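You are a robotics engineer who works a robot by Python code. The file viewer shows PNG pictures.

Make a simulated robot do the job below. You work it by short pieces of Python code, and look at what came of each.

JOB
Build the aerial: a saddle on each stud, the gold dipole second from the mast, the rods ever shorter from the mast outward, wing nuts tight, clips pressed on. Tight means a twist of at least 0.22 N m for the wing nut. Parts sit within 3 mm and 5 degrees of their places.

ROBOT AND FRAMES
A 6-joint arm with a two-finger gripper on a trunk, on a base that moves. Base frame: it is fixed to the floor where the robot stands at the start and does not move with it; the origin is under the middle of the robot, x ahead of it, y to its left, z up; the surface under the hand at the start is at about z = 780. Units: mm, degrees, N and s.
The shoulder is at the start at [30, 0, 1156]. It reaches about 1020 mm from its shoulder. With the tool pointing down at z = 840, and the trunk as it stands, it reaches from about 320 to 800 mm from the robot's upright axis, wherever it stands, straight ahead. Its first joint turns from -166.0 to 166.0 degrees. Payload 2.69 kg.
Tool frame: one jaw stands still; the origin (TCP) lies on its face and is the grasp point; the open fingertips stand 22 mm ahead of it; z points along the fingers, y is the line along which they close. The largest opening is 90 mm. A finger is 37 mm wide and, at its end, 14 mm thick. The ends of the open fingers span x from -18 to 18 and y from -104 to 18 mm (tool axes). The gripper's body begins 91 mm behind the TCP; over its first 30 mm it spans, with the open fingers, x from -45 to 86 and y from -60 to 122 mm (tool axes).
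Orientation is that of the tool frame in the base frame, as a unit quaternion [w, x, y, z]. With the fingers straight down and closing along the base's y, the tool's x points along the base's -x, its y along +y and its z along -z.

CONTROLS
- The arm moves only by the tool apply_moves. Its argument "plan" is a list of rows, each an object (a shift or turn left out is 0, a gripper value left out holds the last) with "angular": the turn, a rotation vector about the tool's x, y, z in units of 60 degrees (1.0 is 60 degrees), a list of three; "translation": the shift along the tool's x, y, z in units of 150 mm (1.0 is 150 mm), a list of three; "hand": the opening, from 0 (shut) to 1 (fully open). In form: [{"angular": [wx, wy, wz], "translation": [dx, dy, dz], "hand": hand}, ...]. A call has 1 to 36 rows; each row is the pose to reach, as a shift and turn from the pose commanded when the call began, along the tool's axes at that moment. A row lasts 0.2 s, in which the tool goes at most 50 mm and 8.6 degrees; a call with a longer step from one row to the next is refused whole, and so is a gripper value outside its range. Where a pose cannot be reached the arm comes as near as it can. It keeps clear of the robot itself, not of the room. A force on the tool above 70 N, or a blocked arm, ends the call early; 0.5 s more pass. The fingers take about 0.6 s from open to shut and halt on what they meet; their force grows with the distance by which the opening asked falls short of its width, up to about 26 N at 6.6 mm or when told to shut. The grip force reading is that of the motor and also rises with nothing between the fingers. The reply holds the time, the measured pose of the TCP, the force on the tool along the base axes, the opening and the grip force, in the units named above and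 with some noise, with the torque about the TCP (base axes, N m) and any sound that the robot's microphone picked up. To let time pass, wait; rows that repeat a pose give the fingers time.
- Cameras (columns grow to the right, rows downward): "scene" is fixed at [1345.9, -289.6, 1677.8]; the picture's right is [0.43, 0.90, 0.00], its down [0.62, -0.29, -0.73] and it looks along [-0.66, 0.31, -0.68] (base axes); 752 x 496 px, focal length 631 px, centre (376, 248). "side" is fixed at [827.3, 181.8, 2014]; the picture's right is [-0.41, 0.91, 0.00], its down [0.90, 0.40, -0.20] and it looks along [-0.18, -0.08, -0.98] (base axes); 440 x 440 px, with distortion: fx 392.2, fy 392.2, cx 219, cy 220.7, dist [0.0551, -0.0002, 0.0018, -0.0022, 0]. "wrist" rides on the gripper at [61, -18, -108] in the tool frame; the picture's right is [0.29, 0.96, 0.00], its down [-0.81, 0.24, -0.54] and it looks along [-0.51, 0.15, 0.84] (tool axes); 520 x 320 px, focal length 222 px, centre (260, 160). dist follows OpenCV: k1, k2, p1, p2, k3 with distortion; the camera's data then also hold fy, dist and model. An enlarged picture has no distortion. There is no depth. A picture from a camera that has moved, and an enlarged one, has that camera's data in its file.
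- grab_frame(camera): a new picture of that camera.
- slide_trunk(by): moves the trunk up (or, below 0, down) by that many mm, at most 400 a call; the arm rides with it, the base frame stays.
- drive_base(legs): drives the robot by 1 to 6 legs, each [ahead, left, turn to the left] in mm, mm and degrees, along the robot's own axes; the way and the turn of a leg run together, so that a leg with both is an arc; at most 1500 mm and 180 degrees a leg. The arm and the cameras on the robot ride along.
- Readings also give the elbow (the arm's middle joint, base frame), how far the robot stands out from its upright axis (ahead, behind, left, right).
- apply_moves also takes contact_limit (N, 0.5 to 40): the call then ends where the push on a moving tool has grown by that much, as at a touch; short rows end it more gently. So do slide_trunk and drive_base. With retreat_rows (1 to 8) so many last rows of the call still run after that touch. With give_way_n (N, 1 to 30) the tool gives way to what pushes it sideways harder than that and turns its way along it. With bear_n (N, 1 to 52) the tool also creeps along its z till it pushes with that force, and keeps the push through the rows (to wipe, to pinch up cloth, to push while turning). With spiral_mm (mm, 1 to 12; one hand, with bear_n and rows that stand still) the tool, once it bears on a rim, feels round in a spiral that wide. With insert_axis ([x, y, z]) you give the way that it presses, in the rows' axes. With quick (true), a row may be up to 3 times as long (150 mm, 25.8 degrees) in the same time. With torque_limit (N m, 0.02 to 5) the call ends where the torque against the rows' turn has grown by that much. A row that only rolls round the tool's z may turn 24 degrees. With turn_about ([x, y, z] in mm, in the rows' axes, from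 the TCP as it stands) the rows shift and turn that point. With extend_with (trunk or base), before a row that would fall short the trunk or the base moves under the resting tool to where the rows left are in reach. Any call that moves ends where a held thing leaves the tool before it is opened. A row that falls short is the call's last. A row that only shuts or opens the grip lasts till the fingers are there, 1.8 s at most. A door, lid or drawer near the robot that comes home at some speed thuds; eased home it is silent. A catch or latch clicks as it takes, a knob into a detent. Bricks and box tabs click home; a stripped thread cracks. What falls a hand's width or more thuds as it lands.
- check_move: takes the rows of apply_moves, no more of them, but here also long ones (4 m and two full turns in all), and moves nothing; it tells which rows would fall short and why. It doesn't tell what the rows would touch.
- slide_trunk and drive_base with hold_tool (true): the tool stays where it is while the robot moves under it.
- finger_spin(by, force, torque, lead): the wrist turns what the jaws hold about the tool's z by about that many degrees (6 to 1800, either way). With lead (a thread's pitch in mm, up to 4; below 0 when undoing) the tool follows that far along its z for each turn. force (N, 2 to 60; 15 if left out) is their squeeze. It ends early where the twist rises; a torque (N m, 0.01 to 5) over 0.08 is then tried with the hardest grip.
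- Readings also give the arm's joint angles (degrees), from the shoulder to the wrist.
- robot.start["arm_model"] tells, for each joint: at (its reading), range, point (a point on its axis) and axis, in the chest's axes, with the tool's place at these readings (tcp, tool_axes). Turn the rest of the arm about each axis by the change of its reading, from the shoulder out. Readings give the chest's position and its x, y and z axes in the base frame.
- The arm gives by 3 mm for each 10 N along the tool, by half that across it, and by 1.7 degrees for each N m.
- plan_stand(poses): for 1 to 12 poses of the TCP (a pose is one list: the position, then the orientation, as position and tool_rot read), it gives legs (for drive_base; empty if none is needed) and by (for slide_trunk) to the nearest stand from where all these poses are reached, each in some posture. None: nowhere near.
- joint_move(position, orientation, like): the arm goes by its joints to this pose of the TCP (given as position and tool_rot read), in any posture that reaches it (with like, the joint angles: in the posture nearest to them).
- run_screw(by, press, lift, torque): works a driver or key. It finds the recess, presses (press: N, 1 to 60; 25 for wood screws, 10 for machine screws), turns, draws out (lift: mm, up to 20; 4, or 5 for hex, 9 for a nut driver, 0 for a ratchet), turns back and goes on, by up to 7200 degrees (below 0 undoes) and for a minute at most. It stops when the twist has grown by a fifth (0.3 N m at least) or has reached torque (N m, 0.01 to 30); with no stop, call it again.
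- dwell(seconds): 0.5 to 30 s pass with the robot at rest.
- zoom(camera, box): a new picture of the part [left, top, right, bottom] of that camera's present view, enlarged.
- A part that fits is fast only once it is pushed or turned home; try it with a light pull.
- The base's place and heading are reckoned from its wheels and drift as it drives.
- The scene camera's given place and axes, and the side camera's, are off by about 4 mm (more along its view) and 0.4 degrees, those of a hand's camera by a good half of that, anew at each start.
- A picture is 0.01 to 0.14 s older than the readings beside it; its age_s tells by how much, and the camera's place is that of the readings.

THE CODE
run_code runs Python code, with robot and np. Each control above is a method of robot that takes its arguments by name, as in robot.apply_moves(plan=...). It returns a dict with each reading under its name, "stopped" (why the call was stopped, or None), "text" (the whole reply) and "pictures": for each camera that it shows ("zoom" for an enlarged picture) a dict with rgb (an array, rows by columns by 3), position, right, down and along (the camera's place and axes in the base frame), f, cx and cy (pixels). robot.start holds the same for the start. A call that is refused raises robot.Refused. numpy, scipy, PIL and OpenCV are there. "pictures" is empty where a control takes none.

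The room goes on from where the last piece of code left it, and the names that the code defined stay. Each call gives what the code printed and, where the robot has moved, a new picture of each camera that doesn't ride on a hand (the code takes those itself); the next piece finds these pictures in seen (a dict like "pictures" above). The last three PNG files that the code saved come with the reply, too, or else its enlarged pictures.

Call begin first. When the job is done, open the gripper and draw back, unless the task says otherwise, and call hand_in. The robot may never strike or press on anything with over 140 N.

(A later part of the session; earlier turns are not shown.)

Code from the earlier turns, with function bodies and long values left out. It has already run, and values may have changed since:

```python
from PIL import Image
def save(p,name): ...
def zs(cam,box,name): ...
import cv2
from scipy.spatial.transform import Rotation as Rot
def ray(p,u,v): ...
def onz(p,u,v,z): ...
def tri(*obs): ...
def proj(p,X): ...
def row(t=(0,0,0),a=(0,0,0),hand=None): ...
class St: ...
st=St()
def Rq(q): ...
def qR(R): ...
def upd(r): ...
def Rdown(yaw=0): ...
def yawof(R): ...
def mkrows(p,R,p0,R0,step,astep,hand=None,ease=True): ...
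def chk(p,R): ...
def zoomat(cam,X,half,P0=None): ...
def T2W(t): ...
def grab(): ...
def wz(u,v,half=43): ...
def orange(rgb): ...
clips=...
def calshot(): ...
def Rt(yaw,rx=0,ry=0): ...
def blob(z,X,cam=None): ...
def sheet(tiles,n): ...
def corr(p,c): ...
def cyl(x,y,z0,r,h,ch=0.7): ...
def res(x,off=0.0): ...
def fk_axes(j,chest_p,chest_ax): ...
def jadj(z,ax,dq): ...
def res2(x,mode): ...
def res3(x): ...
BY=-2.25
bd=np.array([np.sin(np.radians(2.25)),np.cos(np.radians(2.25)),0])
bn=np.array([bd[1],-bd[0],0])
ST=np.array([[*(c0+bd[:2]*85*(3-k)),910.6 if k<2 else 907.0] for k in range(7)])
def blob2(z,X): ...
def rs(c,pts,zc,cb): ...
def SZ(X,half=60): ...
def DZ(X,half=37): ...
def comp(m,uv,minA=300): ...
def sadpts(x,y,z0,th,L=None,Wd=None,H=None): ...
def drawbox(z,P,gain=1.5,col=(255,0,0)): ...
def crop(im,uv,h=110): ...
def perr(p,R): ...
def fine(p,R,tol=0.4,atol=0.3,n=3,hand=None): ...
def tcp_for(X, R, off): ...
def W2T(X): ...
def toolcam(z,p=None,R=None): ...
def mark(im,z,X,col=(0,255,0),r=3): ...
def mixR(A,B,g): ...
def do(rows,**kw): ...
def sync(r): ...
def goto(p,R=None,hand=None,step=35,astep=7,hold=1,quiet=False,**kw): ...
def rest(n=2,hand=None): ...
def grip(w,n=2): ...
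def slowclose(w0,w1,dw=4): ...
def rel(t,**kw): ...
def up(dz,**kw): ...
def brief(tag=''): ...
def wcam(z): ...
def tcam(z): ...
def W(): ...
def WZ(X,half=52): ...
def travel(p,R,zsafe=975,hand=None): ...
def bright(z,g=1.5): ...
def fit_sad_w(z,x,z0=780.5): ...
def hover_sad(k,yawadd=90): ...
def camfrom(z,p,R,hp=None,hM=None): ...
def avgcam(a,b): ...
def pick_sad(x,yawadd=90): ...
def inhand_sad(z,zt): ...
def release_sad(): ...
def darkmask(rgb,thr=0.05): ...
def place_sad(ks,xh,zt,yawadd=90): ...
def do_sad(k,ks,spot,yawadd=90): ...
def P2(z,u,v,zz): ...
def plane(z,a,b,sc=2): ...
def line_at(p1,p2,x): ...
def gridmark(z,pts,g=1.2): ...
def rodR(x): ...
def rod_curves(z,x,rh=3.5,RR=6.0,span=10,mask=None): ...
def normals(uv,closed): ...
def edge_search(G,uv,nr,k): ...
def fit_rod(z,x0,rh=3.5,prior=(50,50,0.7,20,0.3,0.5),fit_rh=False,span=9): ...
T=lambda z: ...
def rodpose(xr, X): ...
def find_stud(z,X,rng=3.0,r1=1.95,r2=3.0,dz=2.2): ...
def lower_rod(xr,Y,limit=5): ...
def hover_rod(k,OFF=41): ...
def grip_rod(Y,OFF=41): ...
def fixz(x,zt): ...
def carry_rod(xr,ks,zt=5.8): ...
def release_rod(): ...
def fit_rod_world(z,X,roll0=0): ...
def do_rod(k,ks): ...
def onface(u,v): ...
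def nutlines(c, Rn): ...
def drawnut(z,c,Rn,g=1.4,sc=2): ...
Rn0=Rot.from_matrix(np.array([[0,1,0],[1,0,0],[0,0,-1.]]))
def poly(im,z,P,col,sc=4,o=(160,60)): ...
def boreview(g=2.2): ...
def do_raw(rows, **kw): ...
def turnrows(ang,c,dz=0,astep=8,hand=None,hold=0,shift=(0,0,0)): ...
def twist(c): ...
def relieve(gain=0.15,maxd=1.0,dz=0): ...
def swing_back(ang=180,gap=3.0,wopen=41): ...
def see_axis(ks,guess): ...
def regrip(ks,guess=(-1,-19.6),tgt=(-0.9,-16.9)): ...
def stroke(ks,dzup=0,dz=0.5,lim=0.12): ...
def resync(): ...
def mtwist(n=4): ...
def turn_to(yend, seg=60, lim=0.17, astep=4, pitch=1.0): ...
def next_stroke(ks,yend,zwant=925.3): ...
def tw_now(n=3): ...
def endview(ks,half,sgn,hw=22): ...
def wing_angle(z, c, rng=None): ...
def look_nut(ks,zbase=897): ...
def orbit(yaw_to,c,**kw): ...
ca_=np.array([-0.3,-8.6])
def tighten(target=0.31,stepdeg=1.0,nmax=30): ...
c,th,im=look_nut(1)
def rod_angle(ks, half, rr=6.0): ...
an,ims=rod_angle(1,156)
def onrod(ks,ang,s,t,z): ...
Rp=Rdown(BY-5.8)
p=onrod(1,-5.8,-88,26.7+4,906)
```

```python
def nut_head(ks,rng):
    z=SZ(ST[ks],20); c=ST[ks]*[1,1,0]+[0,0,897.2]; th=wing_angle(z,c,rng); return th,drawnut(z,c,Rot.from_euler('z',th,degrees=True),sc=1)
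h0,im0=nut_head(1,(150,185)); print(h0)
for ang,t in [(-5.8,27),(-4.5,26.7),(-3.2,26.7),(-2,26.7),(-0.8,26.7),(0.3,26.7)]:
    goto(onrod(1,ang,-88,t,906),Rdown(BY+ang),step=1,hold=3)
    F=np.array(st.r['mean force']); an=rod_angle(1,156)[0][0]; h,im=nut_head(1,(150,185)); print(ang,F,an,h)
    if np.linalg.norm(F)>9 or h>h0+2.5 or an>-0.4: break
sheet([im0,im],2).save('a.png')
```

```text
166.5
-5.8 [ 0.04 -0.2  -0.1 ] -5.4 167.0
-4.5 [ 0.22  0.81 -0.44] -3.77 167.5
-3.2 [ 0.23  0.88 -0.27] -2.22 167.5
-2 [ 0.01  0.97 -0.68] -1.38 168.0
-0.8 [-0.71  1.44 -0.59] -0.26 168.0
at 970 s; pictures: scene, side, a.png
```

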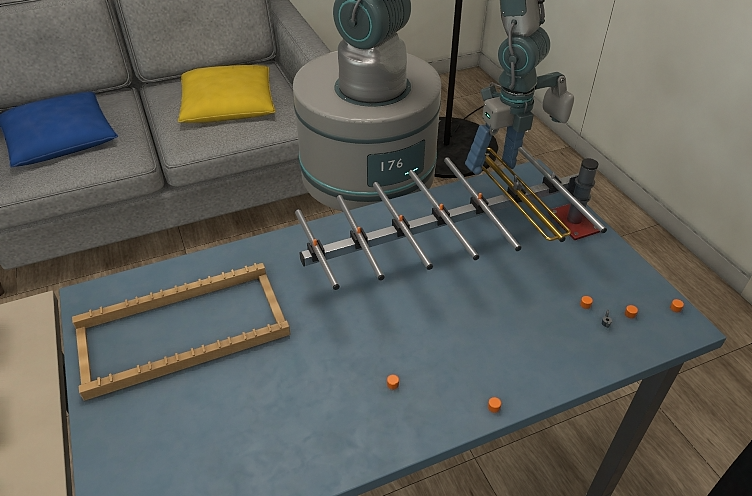

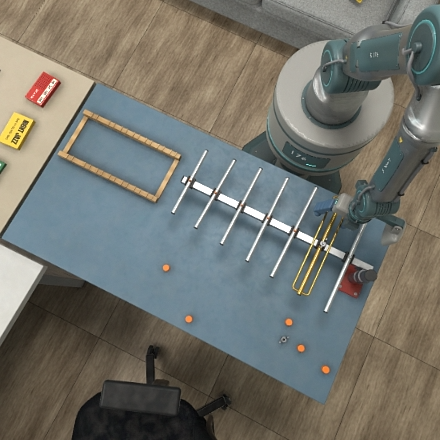

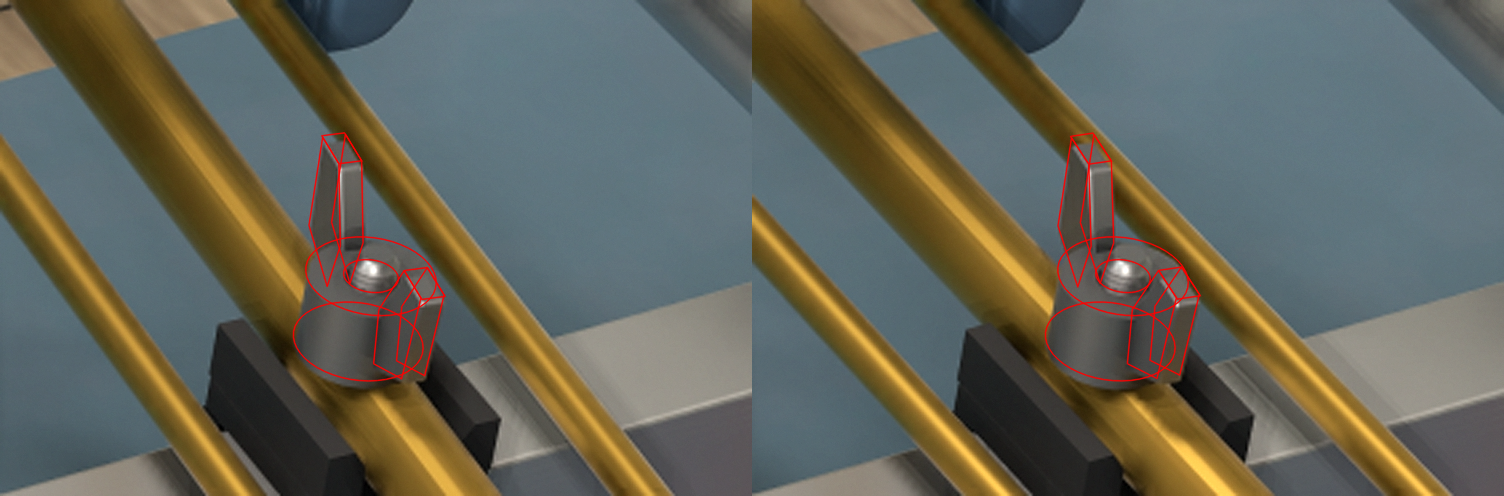

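```python
for ang in (0.3,1.2):
    goto(onrod(1,ang,-88,26.7,906),Rdown(BY+ang),step=1,hold=3)
    print(ang,st.r['mean force'],rod_angle(1,156)[0][0],nut_head(1,(150,185))[0])
rel([0,4,0],step=2); up(45,step=8,hold=0)
print(rod_angle(1,156)[0][0],nut_head(1,(150,185))[0])
def flat_grip(ks,yaw,ztcp=921.8):
    R=Rdown(yaw); p=tcp_for([ST[ks][0],ST[ks][1],ztcp],R,[-0.3,-12,0])
    goto([st.cp[0],st.cp[1],max(st.cp[2],965)],st.cR,hold=0)
    goto(p+[0,0,42],R,hand=30/90,hold=1)
    r=goto(p,R,step=4,hold=3,contact_limit=3); brief('around')
    if r['stopped']: raise RuntimeError('touch')
    a,_=see_axis(ks,(-0.3,-12)); print('axis',a)
    do_raw([row([(a[0]+0.3)*s,(a[1]+8.6)*s,0]) for s in (0.5,1,1,1)])
    slowclose(30,7,dw=4); brief('closed')
flat_grip(1,-12-17)
save(WZ(ST[1],55),'a.png')
```

```text
0.3 [-0.02, -0.03, 0.19] 0.22 168.0
1.2 [-0.13, 0.15, -0.09] 1.13 168.0
1.12 168.0
around p [572.3 401.2 922.5] c [573.22 401.48 921.88] yaw -28.8 tilt [-0.08  0.14] F [0.3, 0.11, 0.01] M [-0.01, 0.01, 0.01] w 29.6 g 0.1 
axis [ -0.2 -11.9]
closed p [571.4 396.1 920.6] c [571.54 398.65 921.88] yaw -28.7 tilt [-0.11  0.03] F [-0.73, -1.35, -0.04] M [0.11, -0.11, 0.21] w 11.8 g 17.7
at 984 s; pictures: scene, side, a.png
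```

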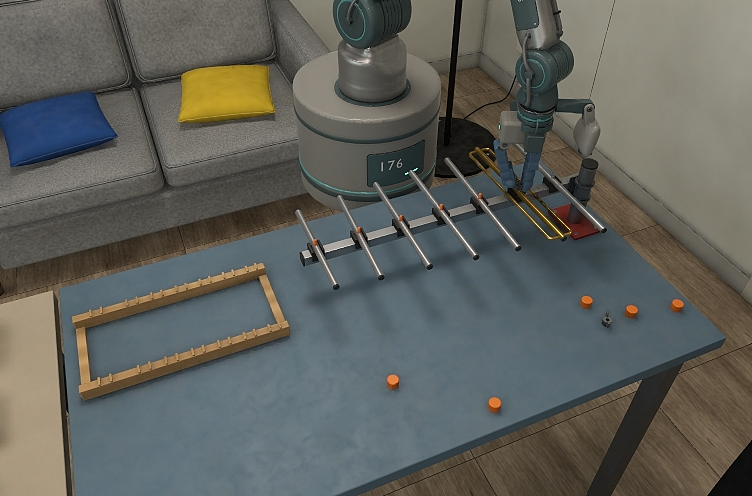

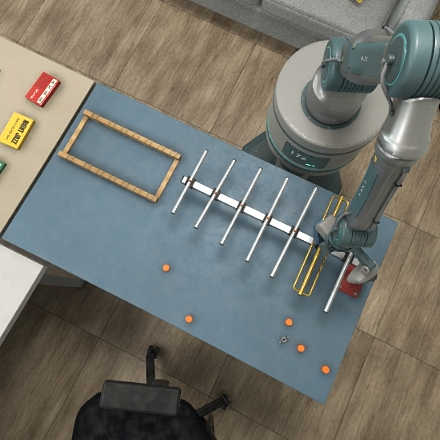

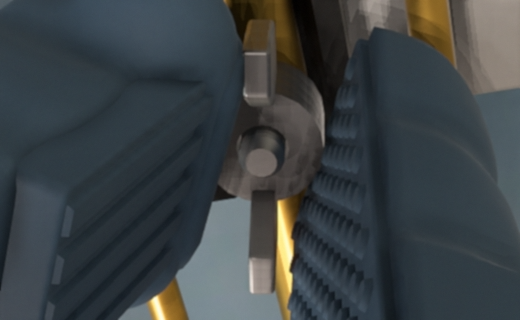

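```python
h=tighten(0.42,1,10)
print(rod_angle(1,156)[0][0])
```

```text
yaw -29.5 twist 0.231 Ft [ 0.05 -3.11 -0.08] M [0.14, -0.03, 0.23] w 11.8 g 17.2 []
  yaw -30.5 twist 0.271 Ft [ 0.01 -3.22 -0.01] M [0.15, -0.05, 0.27] w 11.8 g 17.2 []
  yaw -31.6 twist 0.264 Ft [ 0.4  -3.45 -1.1 ] M [0.14, -0.01, 0.26] w 12.4 g 18.1 []
  yaw -32.4 twist 0.316 Ft [-0.58 -3.52 -0.88] M [0.15, -0.07, 0.32] w 12.4 g 18.5 []
  yaw -33.4 twist 0.321 Ft [-2.4  -3.97 -0.45] M [0.14, -0.03, 0.34] w 12.6 g 18.6 []
  yaw -34.3 twist 0.343 Ft [-2.64 -3.44 -0.66] M [0.09, -0.01, 0.35] w 12.6 g 19.7 []
  yaw -35.2 twist 0.414 Ft [-3.04 -2.95 -0.49] M [0.15, -0.03, 0.42] w 13.1 g 19.4 []
  yaw -36.1 twist 0.453 Ft [-2.95 -3.25 -0.53] M [0.12, -0.05, 0.44] w 13.6 g 20.7 []
0.38
at 994 s; pictures: scene, side, 1162_zoom.png, 1163_zoom.png
```

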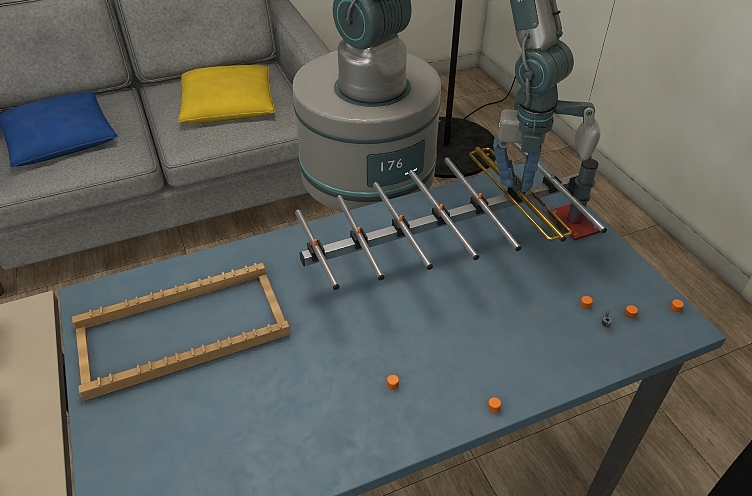

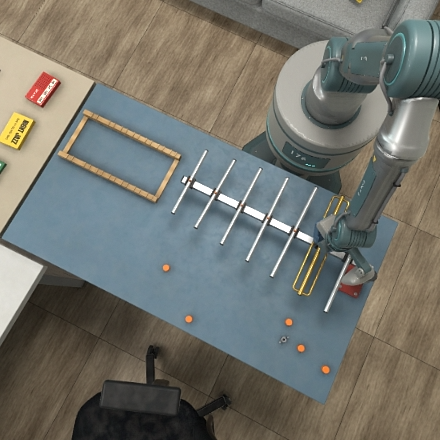

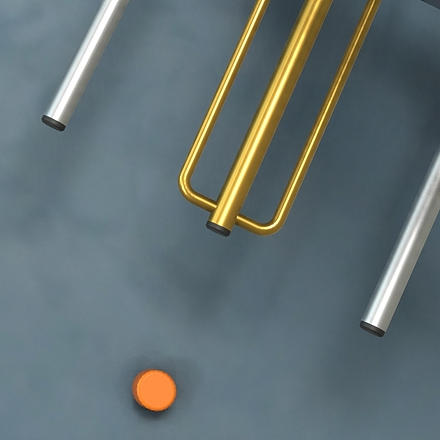

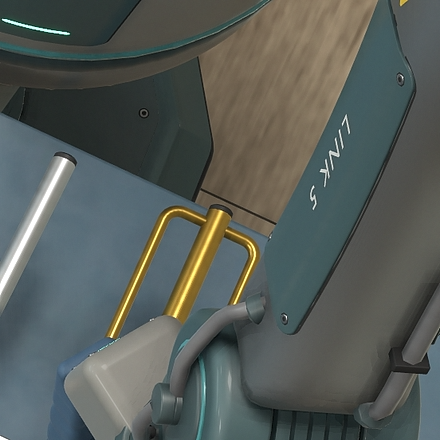

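```python
def flat_release():
    do_raw([row(hand=w/90) for w in (14,20,30,30)]); do_raw([row([0,s*4,0]) for s in (0.5,1,1)]); up(50,step=8,hold=0)
flat_release()
cB=np.array([857.4,408.7,780.4])
goto([700,330,985],Rdown(10),hold=1)
print(rod_angle(1,156)[0][0],nut_head(1,(150,185))[0])
z=SZ(cB+[0,0,10],20); thB=wing_angle(z,cB); print(thB); i0=drawnut(z,cB,Rot.from_euler('z',thB,degrees=True),sc=1)
R=Rdown(thB-90); pg=tcp_for([cB[0],cB[1],804.5],R,[0,-19,0]); print(pg)
for k_ in 'CD': print(k_,R.inv().apply(clips[k_]-pg))
goto(pg+[0,0,100],R,hand=44/90,hold=0); goto(pg+[0,0,28],R,hold=2,step=20); brief()
z=WZ(cB+[0,0,10],55); Image.fromarray(drawnut(z,cB,Rot.from_euler('z',thB,degrees=True))).save('a.png'); Image.fromarray(i0).save('b.png')
```

```text
0.34 164.0
143.0
[842.23 420.13 804.5 ]
C [35.37 20.41 16.5 ]
D [-45.06  13.23  16.5 ]
 p [842.5 419.8 833.8] c [842.26 420.09 832.66] yaw 53.0 tilt [-0.15 -0.2 ] F [0.31, -0.01, -0.55] M [-0.01, 0.01, 0.0] w 44.5 g 0.2
at 1004 s; pictures: scene, side, a.png, b.png
```

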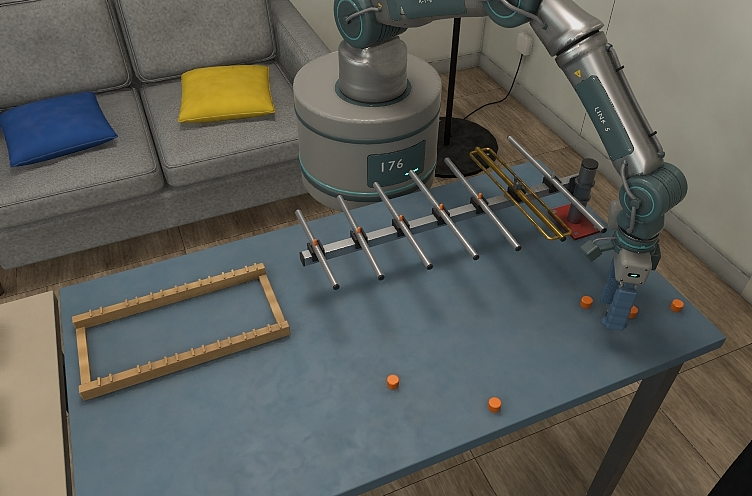

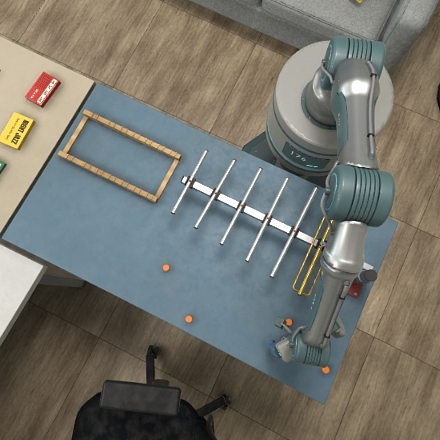

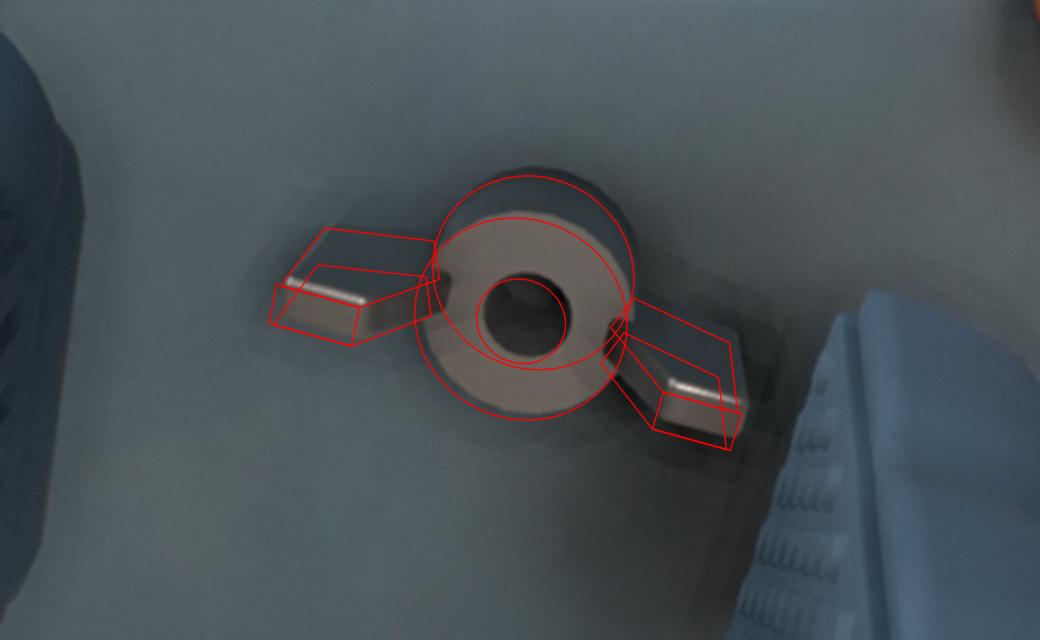

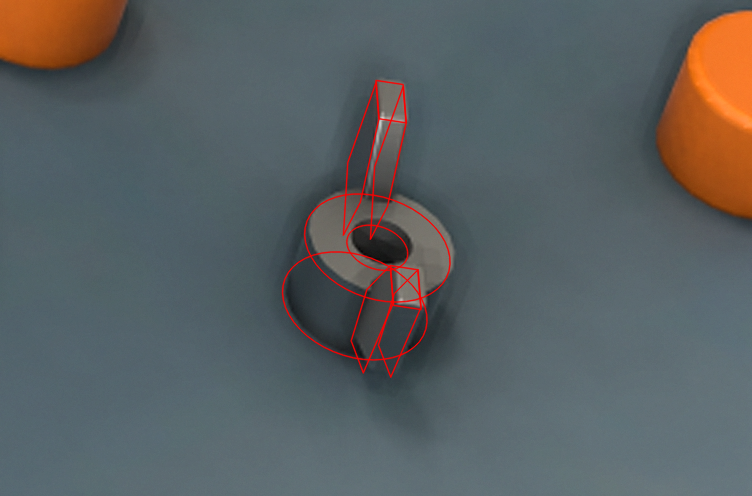

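```python
up(110,step=15,hold=0)
goto([880,390,960],Rdown(-35),hold=0)
R=Rdown(thB-270); cB=np.array([856.9,408.5,780.4]); pg=tcp_for([cB[0],cB[1],804.5],R,[-4,-19,0]); print(pg)
for k_ in 'CD': print(k_,R.inv().apply(clips[k_]-pg))
goto(pg+[0,0,120],R,hand=42/90,hold=0); goto(pg+[0,0,24],R,hold=2,step=20); brief()
z=WZ(cB+[0,0,10],55); Image.fromarray(drawnut(z,cB,Rot.from_euler('z',thB,degrees=True))).save('a.png'); save(WZ(cB+[0,0,10],150),'b.png')
```

```text
[874.48 400.26 804.5 ]
C [-38.91 -58.13  16.5 ]
D [ 41.52 -50.95  16.5 ]
 p [874.4 401.7 829.2] c [874.47 400.43 828.58] yaw -127.1 tilt [0.15 0.2 ] F [0.36, 0.01, -0.36] M [0.03, 0.0, 0.0] w 42.6 g 0.1
at 1014 s; pictures: scene, side, a.png, b.png
```

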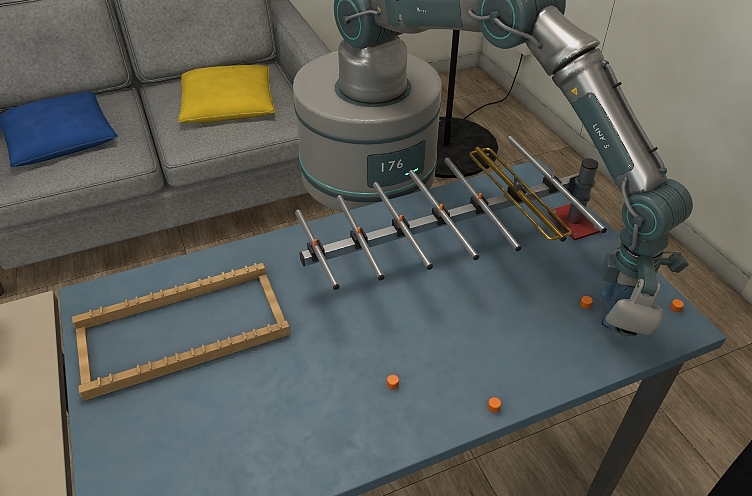

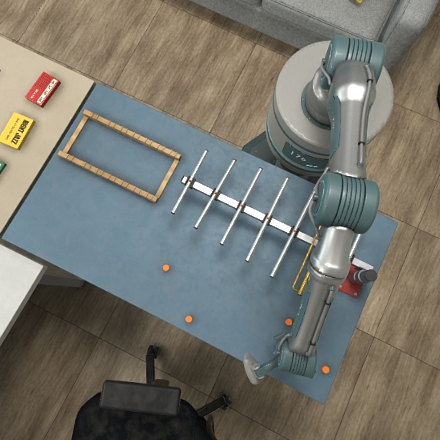

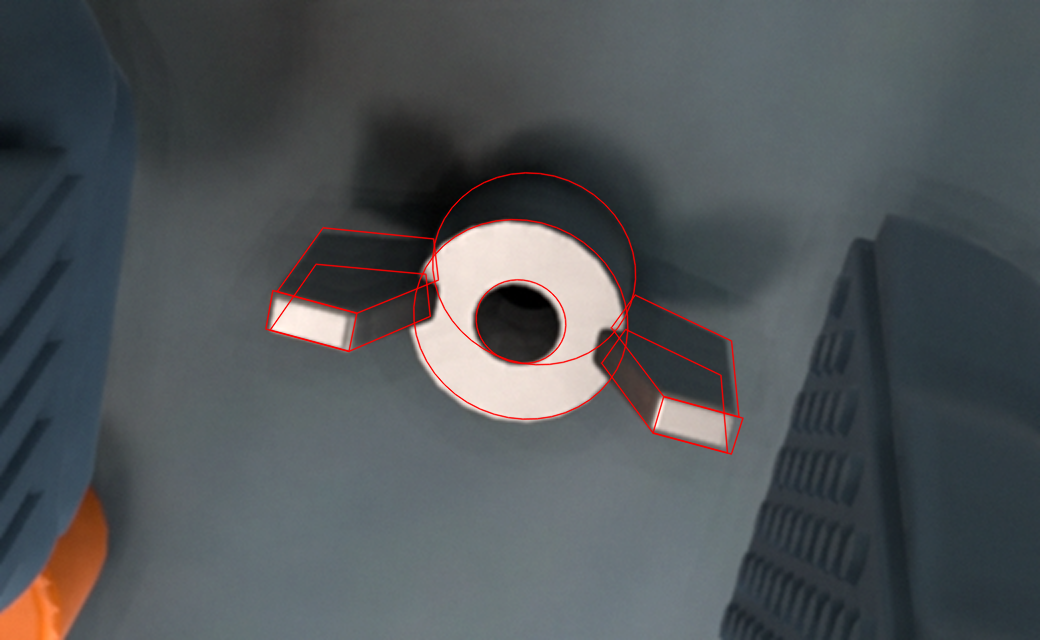

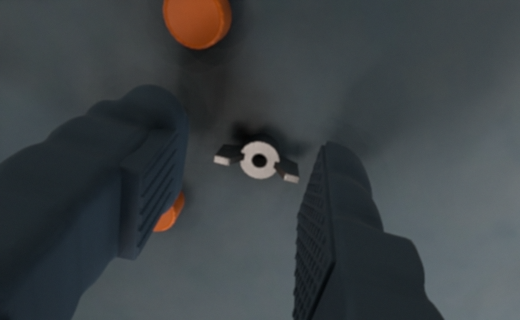

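```python
r=goto(pg,R,step=3,hold=2,contact_limit=3); brief()
assert not r['stopped']
i0=drawnut(WZ(cB+[0,0,10],55),cB,Rot.from_euler('z',thB,degrees=True),sc=1)
rel([0,-1.5,0]); slowclose(42,22,dw=3.1); brief('gripped')
up(40,step=5,hold=0); up(60,step=15,hold=0); goto([800,330,985],Rdown(-40),hold=0); goto([760,280,985],Rdown(80),hold=2); brief()
zh=tcam(WZ(T2W([-4,-17,14]),55))
Image.fromarray(drawnut(zh,[-4.2,-16.35,24.2],Rn0)).save('a.png'); Image.fromarray(i0).save('b.png')
```

```text
p [875.  399.8 804.5] c [874.54 400.2  804.5 ] yaw -127.1 tilt [0.15 0.2 ] F [-0.19, -0.12, -0.02] M [0.01, 0.0, 0.01] w 42.6 g 0.0 
gripped p [873.6 400.1 803.8] c [873.35 401.11 804.5 ] yaw -127.1 tilt [-0.1   0.21] F [-0.08, 0.01, -0.2] M [0.05, 0.03, 0.01] w 32.1 g 25.1 
 p [759.6 280.5 985.3] c [759.95 280.06 985.04] yaw 80.0 tilt [-0.09 -0.07] F [-0.3, -0.33, -0.64] M [-0.02, 0.0, 0.01] w 32.1 g 25.1
at 1030 s; pictures: scene, side, a.png, b.png
```

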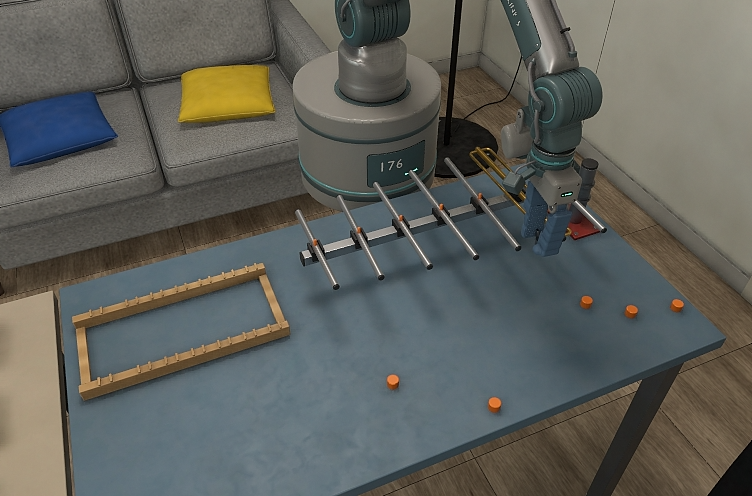

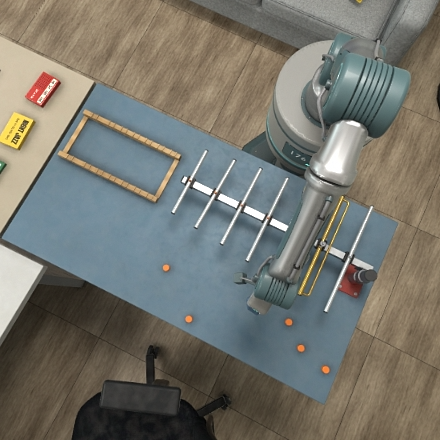

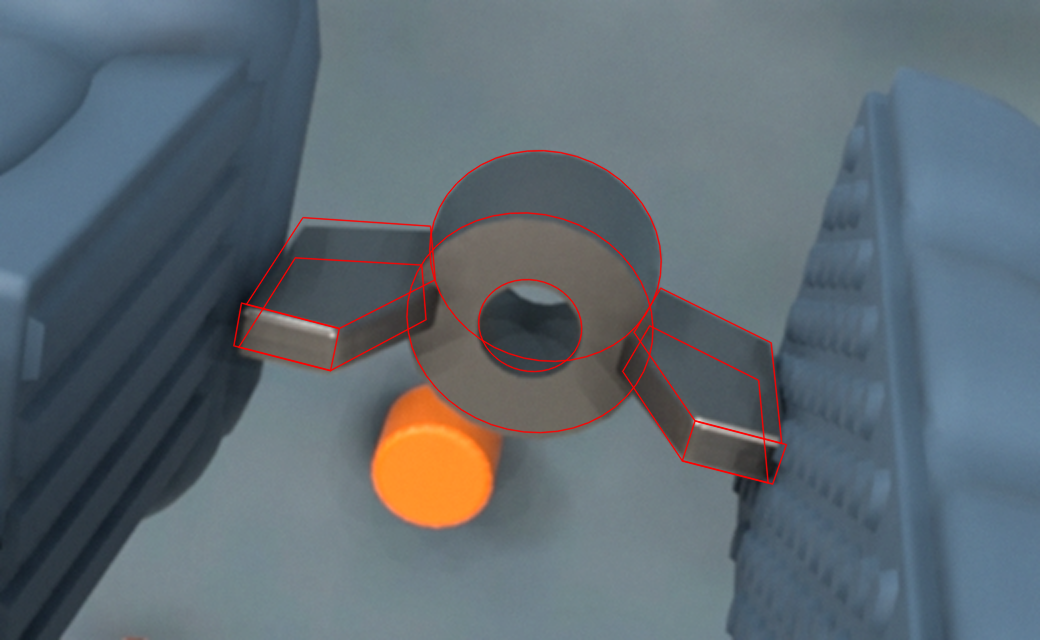

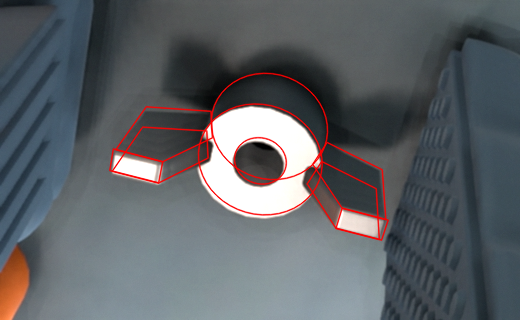

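```python
cn=np.array([-4.35,-16.35,24.2]); Rn_=Rdown(45)
p=tcp_for(ST[0]+[0,0,4],Rn_,cn+[16,0,0])
goto([p[0],p[1],985],Rn_,hold=0); r=goto(p,Rn_,step=5,hold=3,contact_limit=4); brief(); assert not r['stopped']
z=WZ(ST[0],43); Y,im=find_stud(z,ST[0]); print(Y-ST[0],W2T(Y))
d=W2T(Y)-cn; d[2]=1.5; rel(d,step=5,hold=3); brief('above')
ims=[im]
for i in range(8):
    do_raw([row([0,0,1.0])]*4); brief('d%d'%i)
    if st.r['mean force'][2]>2.5: break
ims.append(bright(WZ(ST[0],43),2)); sheet(ims,2).resize((1560,480)).save('a.png')
```

```text
p [568.3 495.1 941.2] c [567.87 495.55 939.97] yaw 45.0 tilt [-0.06 -0.15] F [-0.12, -0.17, -0.6] M [-0.01, 0.0, -0.02] w 32.1 g 24.5 
[ 0.85 -0.2   0.  ] [ 11.15 -16.74  28.88]
above p [557.3 484.5 937.1] c [557.2  484.34 938.31] yaw 45.0 tilt [-0.06 -0.15] F [0.31, -0.08, -0.33] M [-0.02, 0.02, -0.03] w 32.1 g 24.5 
d0 p [556.1 484.5 936.9] c [557.2  484.34 937.31] yaw 45.0 tilt [-0.02 -0.26] F [0.09, -0.23, -0.38] M [-0.03, 0.0, 0.02] w 32.1 g 24.8 
d1 p [555.5 483.5 935. ] c [557.2  484.34 936.31] yaw 45.0 tilt [-0.06 -0.15] F [0.08, 0.22, -0.38] M [0.0, -0.02, -0.01] w 32.1 g 24.8 
d2 p [556.9 484.7 935.9] c [557.19 484.34 935.31] yaw 45.0 tilt [-0.06 -0.15] F [0.45, -0.12, 0.06] M [-0.02, 0.0, 0.03] w 32.1 g 24.8 
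d3 p [556.4 485.1 935.5] c [557.19 484.34 934.31] yaw 45.0 tilt [-0.06 -0.15] F [0.1, -0.14, -0.16] M [0.02, 0.0, 0.05] w 32.1 g 24.7 
d4 p [556.6 484.1 932.9] c [557.19 484.34 933.31] yaw 45.0 tilt [-0.06 -0.15] F [-0.41, 0.43, -0.11] M [0.0, 0.02, 0.04] w 32.1 g 24.7 
d5 p [557.4 484.  931.6] c [557.19 484.34 932.31] yaw 45.0 tilt [-0.02 -0.26] F [-0.04, -0.42, 0.14] M [0.0, 0.01, 0.02] w 32.1 g 24.6 
d6 p [557.9 484.  931.2] c [557.19 484.33 931.31] yaw 45.0 tilt [-0.06 -0.15] F [-0.05, -0.41, -0.1] M [0.01, 0.04, 0.05] w 32.1 g 25.3 
d7 p [558.  484.9 929.9] c [557.19 484.33 930.31] yaw 45.0 tilt [-0.02 -0.26] F [0.8, -1.42, -0.04] M [-0.02, -0.04, -0.01] w 32.1 g 25.4
at 1044 s; pictures: scene, side, a.png
```

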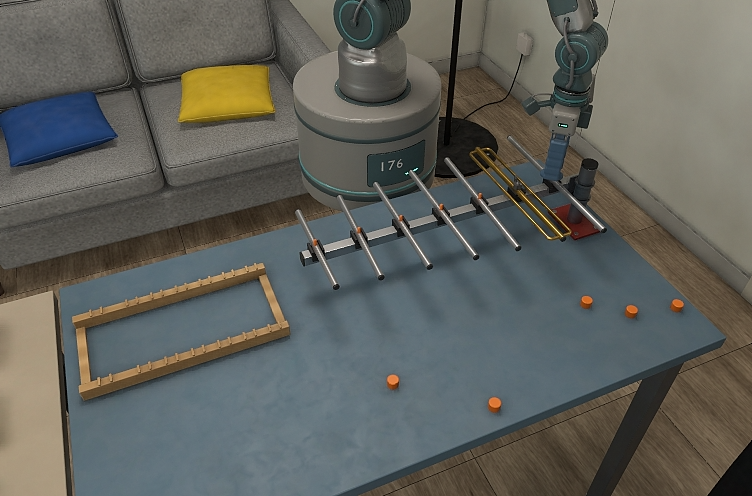

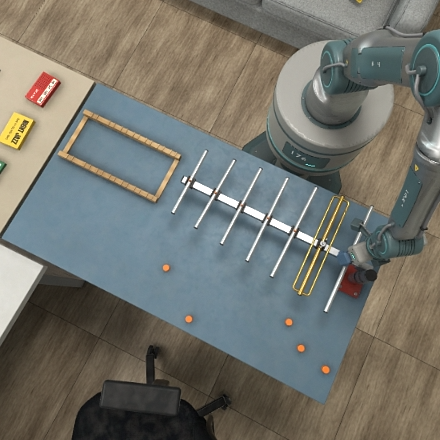

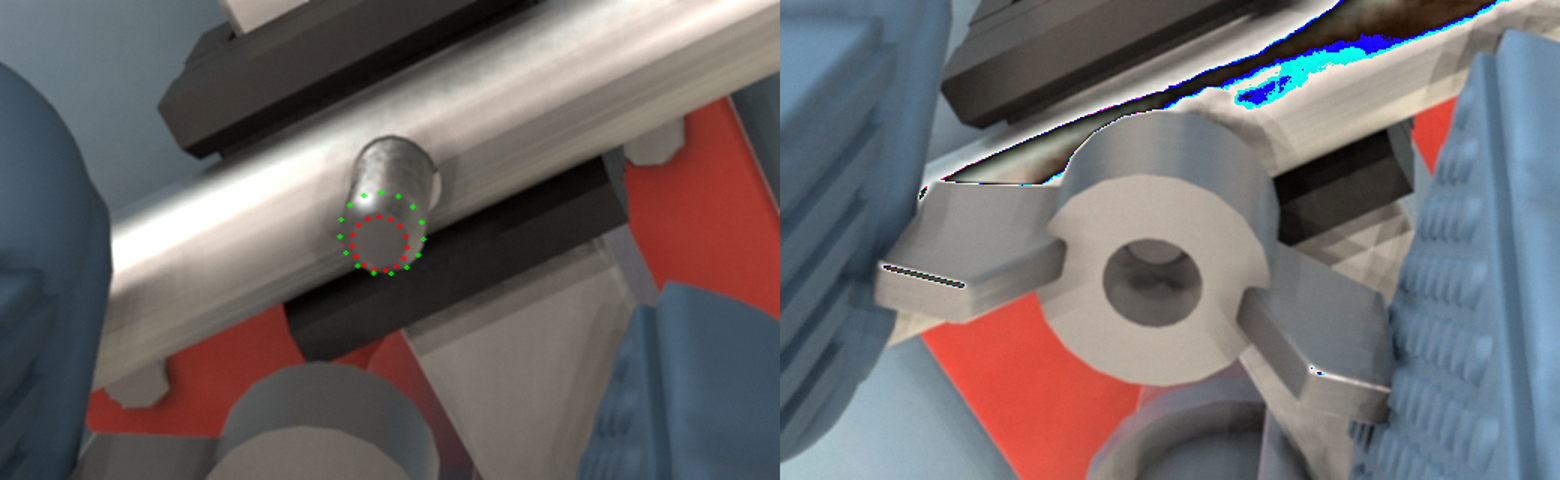

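```python
relieve()
for i in range(10):
    do_raw([row([0,0,1.0])]*4); brief('d%d'%i)
    if st.r['mean force'][2]>2.5: break
i0=bright(WZ(ST[0],50),1.4)
assert st.cp[2]<926
ca_=np.array([-3.8,-16.7])
print(turn_to(-135))
sheet([i0,bright(WZ(ST[0],50),1.4)],2).save('a.png'); brief()
```

```text
d0 p [557.2 484.4 930.1] c [557.31 484.12 929.31] yaw 45.0 tilt [-0.06 -0.15] F [0.16, -0.07, -0.18] M [0.0, 0.02, 0.01] w 32.1 g 24.8 
d1 p [556.8 484.8 929.7] c [557.31 484.12 928.31] yaw 45.0 tilt [-0.06 -0.15] F [0.11, 0.05, -0.31] M [0.0, 0.0, 0.03] w 32.1 g 25.0 
d2 p [557.6 483.4 926.9] c [557.31 484.12 927.31] yaw 45.0 tilt [-0.06 -0.15] F [-0.77, -0.29, -0.27] M [0.0, 0.01, -0.04] w 32.1 g 24.7 
d3 p [557.9 483.6 926.3] c [557.31 484.12 926.31] yaw 45.0 tilt [-0.06 -0.15] F [-0.25, -0.13, -0.33] M [0.01, 0.01, 0.03] w 32.1 g 24.8 
d4 p [557.4 484.8 925.5] c [557.31 484.12 925.31] yaw 45.1 tilt [-0.02 -0.26] F [0.31, -0.57, -1.59] M [-0.01, 0.01, 0.0] w 32.1 g 25.1 
d5 p [557.4 484.8 925.5] c [557.31 484.12 924.31] yaw 45.1 tilt [-0.02 -0.26] F [-1.43, -0.26, 0.41] M [-0.02, 0.02, 0.01] w 32.1 g 25.8 
d6 p [557.4 484.8 925.3] c [557.31 484.12 923.31] yaw 45.1 tilt [ 0.09 -0.21] F [-0.39, -1.55, 3.45] M [-0.11, -0.11, 0.0] w 32.1 g 24.9 
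  yaw -14.8 twist 0.044 [-1.41 -1.05  3.31] [-0.27, 0.05, 0.02] z 923.9
  yaw -74.7 twist 0.009 [-0.97  2.75  1.3 ] [-0.02, 0.18, -0.04] z 923.5
  yaw -135.1 twist -0.017 [-1.95  1.43 -2.31] [0.07, 0.01, -0.02] z 923.3
False
 p [585.1 465.3 923.2] c [585.66 466.35 923.31] yaw -135.1 tilt [-0.09  0.21] F [-2.28, -0.35, 0.22] M [0.11, 0.18, 0.03] w 32.1 g 24.9
at 1065 s; pictures: scene, side, a.png
```

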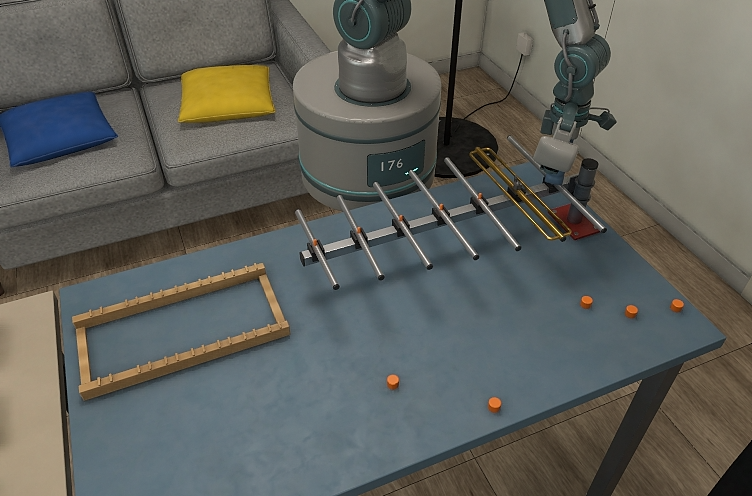

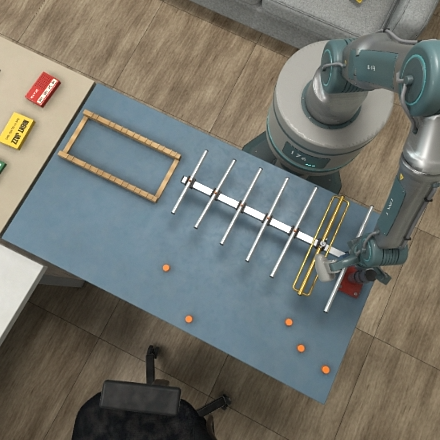

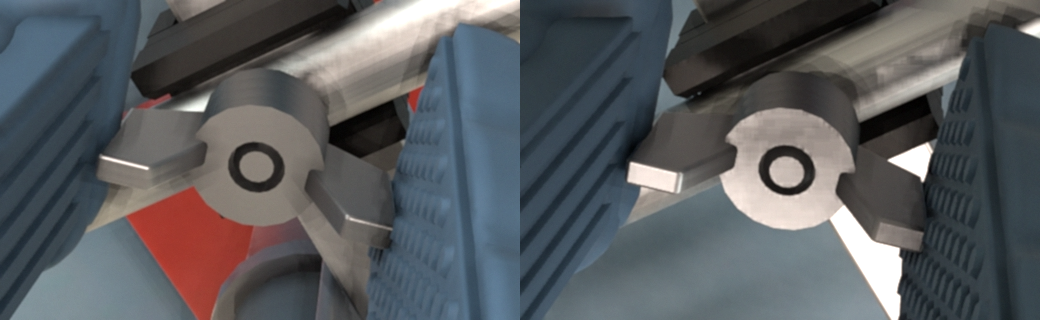

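```python
do_raw([row(hand=41/90)]*2); do_raw([row([0,2.7,0])]*2); do_raw([row([-3.3,0,0])]*3)
a,im=see_axis(0,(-1,-19.3)); print(a)
ca_=np.array([-0.4,-16.8])
r=do_raw(turnrows(-180,(a[0]+0.5,a[1]-0.3),astep=6,hold=2),contact_limit=3); brief('back'); assert not r['stopped']
do_raw([row([0,0,-1.2])]*2)
im0=regrip(0,(-1,-20.0)); print(turn_to(-135))
ims=[im,im0]
for i in range(3):
    done,im=next_stroke(0,-135,924.8); ims.append(im); print('stroke',i,done)
    if done: break
ims.append(bright(WZ(ST[0],50),1.3)); sheet(ims,3).save('a.png'); brief()
```

```text
[ -0.8 -18.9]
back p [557.  488.2 924. ] c [557.65 488.83 923.3 ] yaw 45.0 tilt [ 0.3  -0.12] F [0.15, 0.13, -0.25] M [-0.01, 0.02, 0.03] w 41.0 g 0.1 
axis seen [ -0.95 -19.9 ]
  yaw -14.9 twist -0.017 [ 1.5  -0.54  1.32] [-0.21, 0.04, 0.01] z 923.7
  yaw -75.0 twist -0.010 [-2.47 -1.99 -0.07] [-0.08, 0.12, 0.01] z 923.8
  yaw -135.0 twist -0.014 [-2.58  0.46 -0.16] [0.06, 0.03, 0.01] z 923.5
False
axis seen [ -0.75 -19.35]
  yaw -14.6 twist 0.030 [-0.06 -0.35 -0.26] [-0.04, -0.03, 0.03] z 924.1
  yaw -75.2 twist 0.039 [-0.33  1.73 -0.02] [-0.04, 0.13, 0.01] z 923.5
  yaw -135.2 twist 0.037 [2.88 1.94 0.16] [0.04, -0.03, -0.02] z 922.1
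stroke 0 False
axis seen [ -1.4 -20.6]
  yaw -14.6 twist 0.014 [ 2.99 -4.49  0.52] [-0.22, 0.08, 0.08] z 923.7
  yaw -74.7 twist 0.010 [-7.3   0.94  0.16] [0.04, 0.11, -0.04] z 925.8
  yaw -134.8 twist 0.026 [-5.27  2.2   0.  ] [0.07, 0.1, 0.06] z 924.7
stroke 1 False
axis seen [ -1.85 -20.2 ]
  yaw -14.7 twist 0.024 [ 2.69 -3.01  0.15] [-0.18, 0.03, 0.08] z 923.7
  yaw -75.0 twist 0.029 [-5.79  3.21 -0.18] [0.0, 0.24, -0.05] z 923.5
  yaw -135.0 twist -0.052 [-2.99  1.    0.03] [0.03, 0.03, -0.03] z 924.3
stroke 2 False
 p [583.7 463.  924.3] c [583.53 464.04 925.04] yaw -135.0 tilt [-0.26  0.02] F [-3.07, 1.01, -0.03] M [0.04, 0.04, 0.03] w 31.9 g 25.5
at 1165 s; pictures: scene, side, a.png
```

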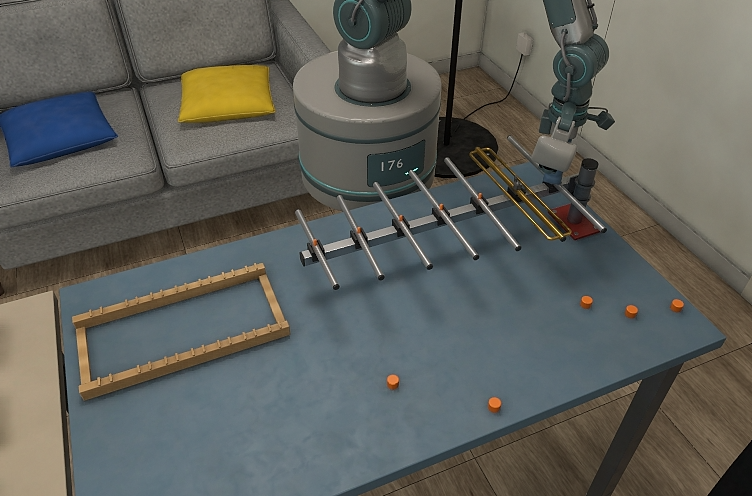

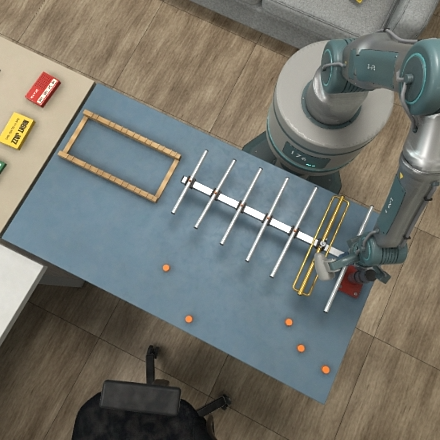

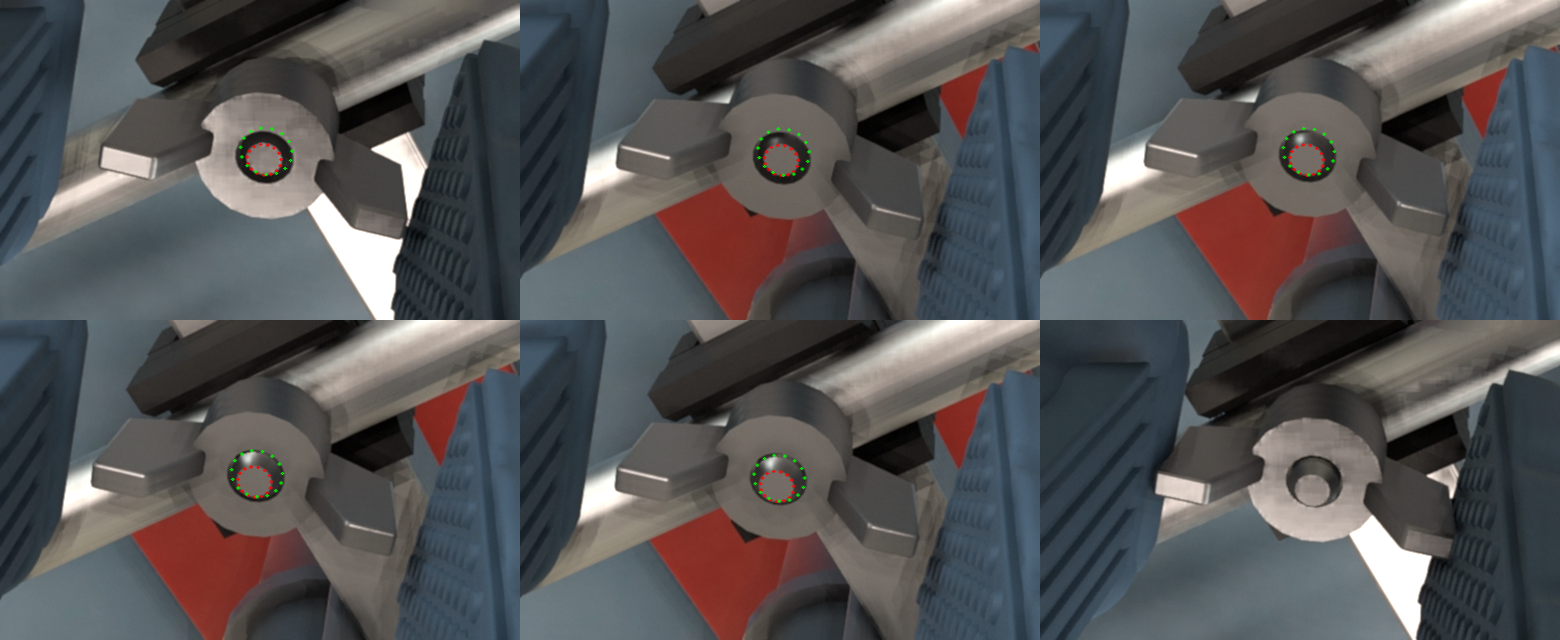

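```python
ims=[]
for i in range(3):
    done,im=next_stroke(0,-135,924.5); ims.append(im); print('stroke',i,done)
    if done: break
ims.append(bright(WZ(ST[0],50),1.3)); sheet(ims,2).save('a.png'); brief(); print(rod_angle(0,167.5)[0])
```

```text
axis seen [ -1.15 -20.5 ]
  yaw -14.9 twist 0.033 [-1.46 -0.28  0.38] [0.03, -0.01, 0.01] z 923.1
  yaw -75.0 twist -0.010 [-3.11  1.59 -0.13] [-0.04, 0.17, -0.05] z 922.5
  yaw -135.2 twist -0.022 [2.53 2.34 0.35] [0.06, 0.02, -0.08] z 921.5
stroke 0 False
axis seen [ -0.2  -20.05]
  yaw -15.2 twist 0.016 [-1.71  1.94  0.04] [0.05, 0.01, -0.02] z 922.8
  yaw -74.9 twist 0.015 [-0.88  3.13 -0.05] [-0.03, 0.15, -0.04] z 923.2
  yaw -135.2 twist 0.047 [2.89 1.94 0.17] [0.04, -0.05, -0.01] z 923.4
stroke 1 False
axis seen [ -0.2 -20.4]
  yaw -14.8 twist -0.022 [ 1.24 -0.43  0.74] [0.01, 0.0, 0.0] z 923.8
  yaw -75.2 twist 0.090 [-2.41  2.37 -0.01] [0.02, -0.01, 0.04] z 924.3
  yaw -134.8 twist 0.051 [3.05 3.74 0.03] [0.01, 0.02, -0.03] z 921.9
stroke 2 False
 p [582.7 464.5 921.9] c [584.16 464.36 924.05] yaw -134.8 tilt [0.02 0.26] F [0.46, 3.92, 0.36] M [0.02, -0.02, -0.03] w 31.6 g 23.8 
[np.float64(-3.58), np.float64(-3.59)]
at 1240 s; pictures: scene, side, a.png
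```

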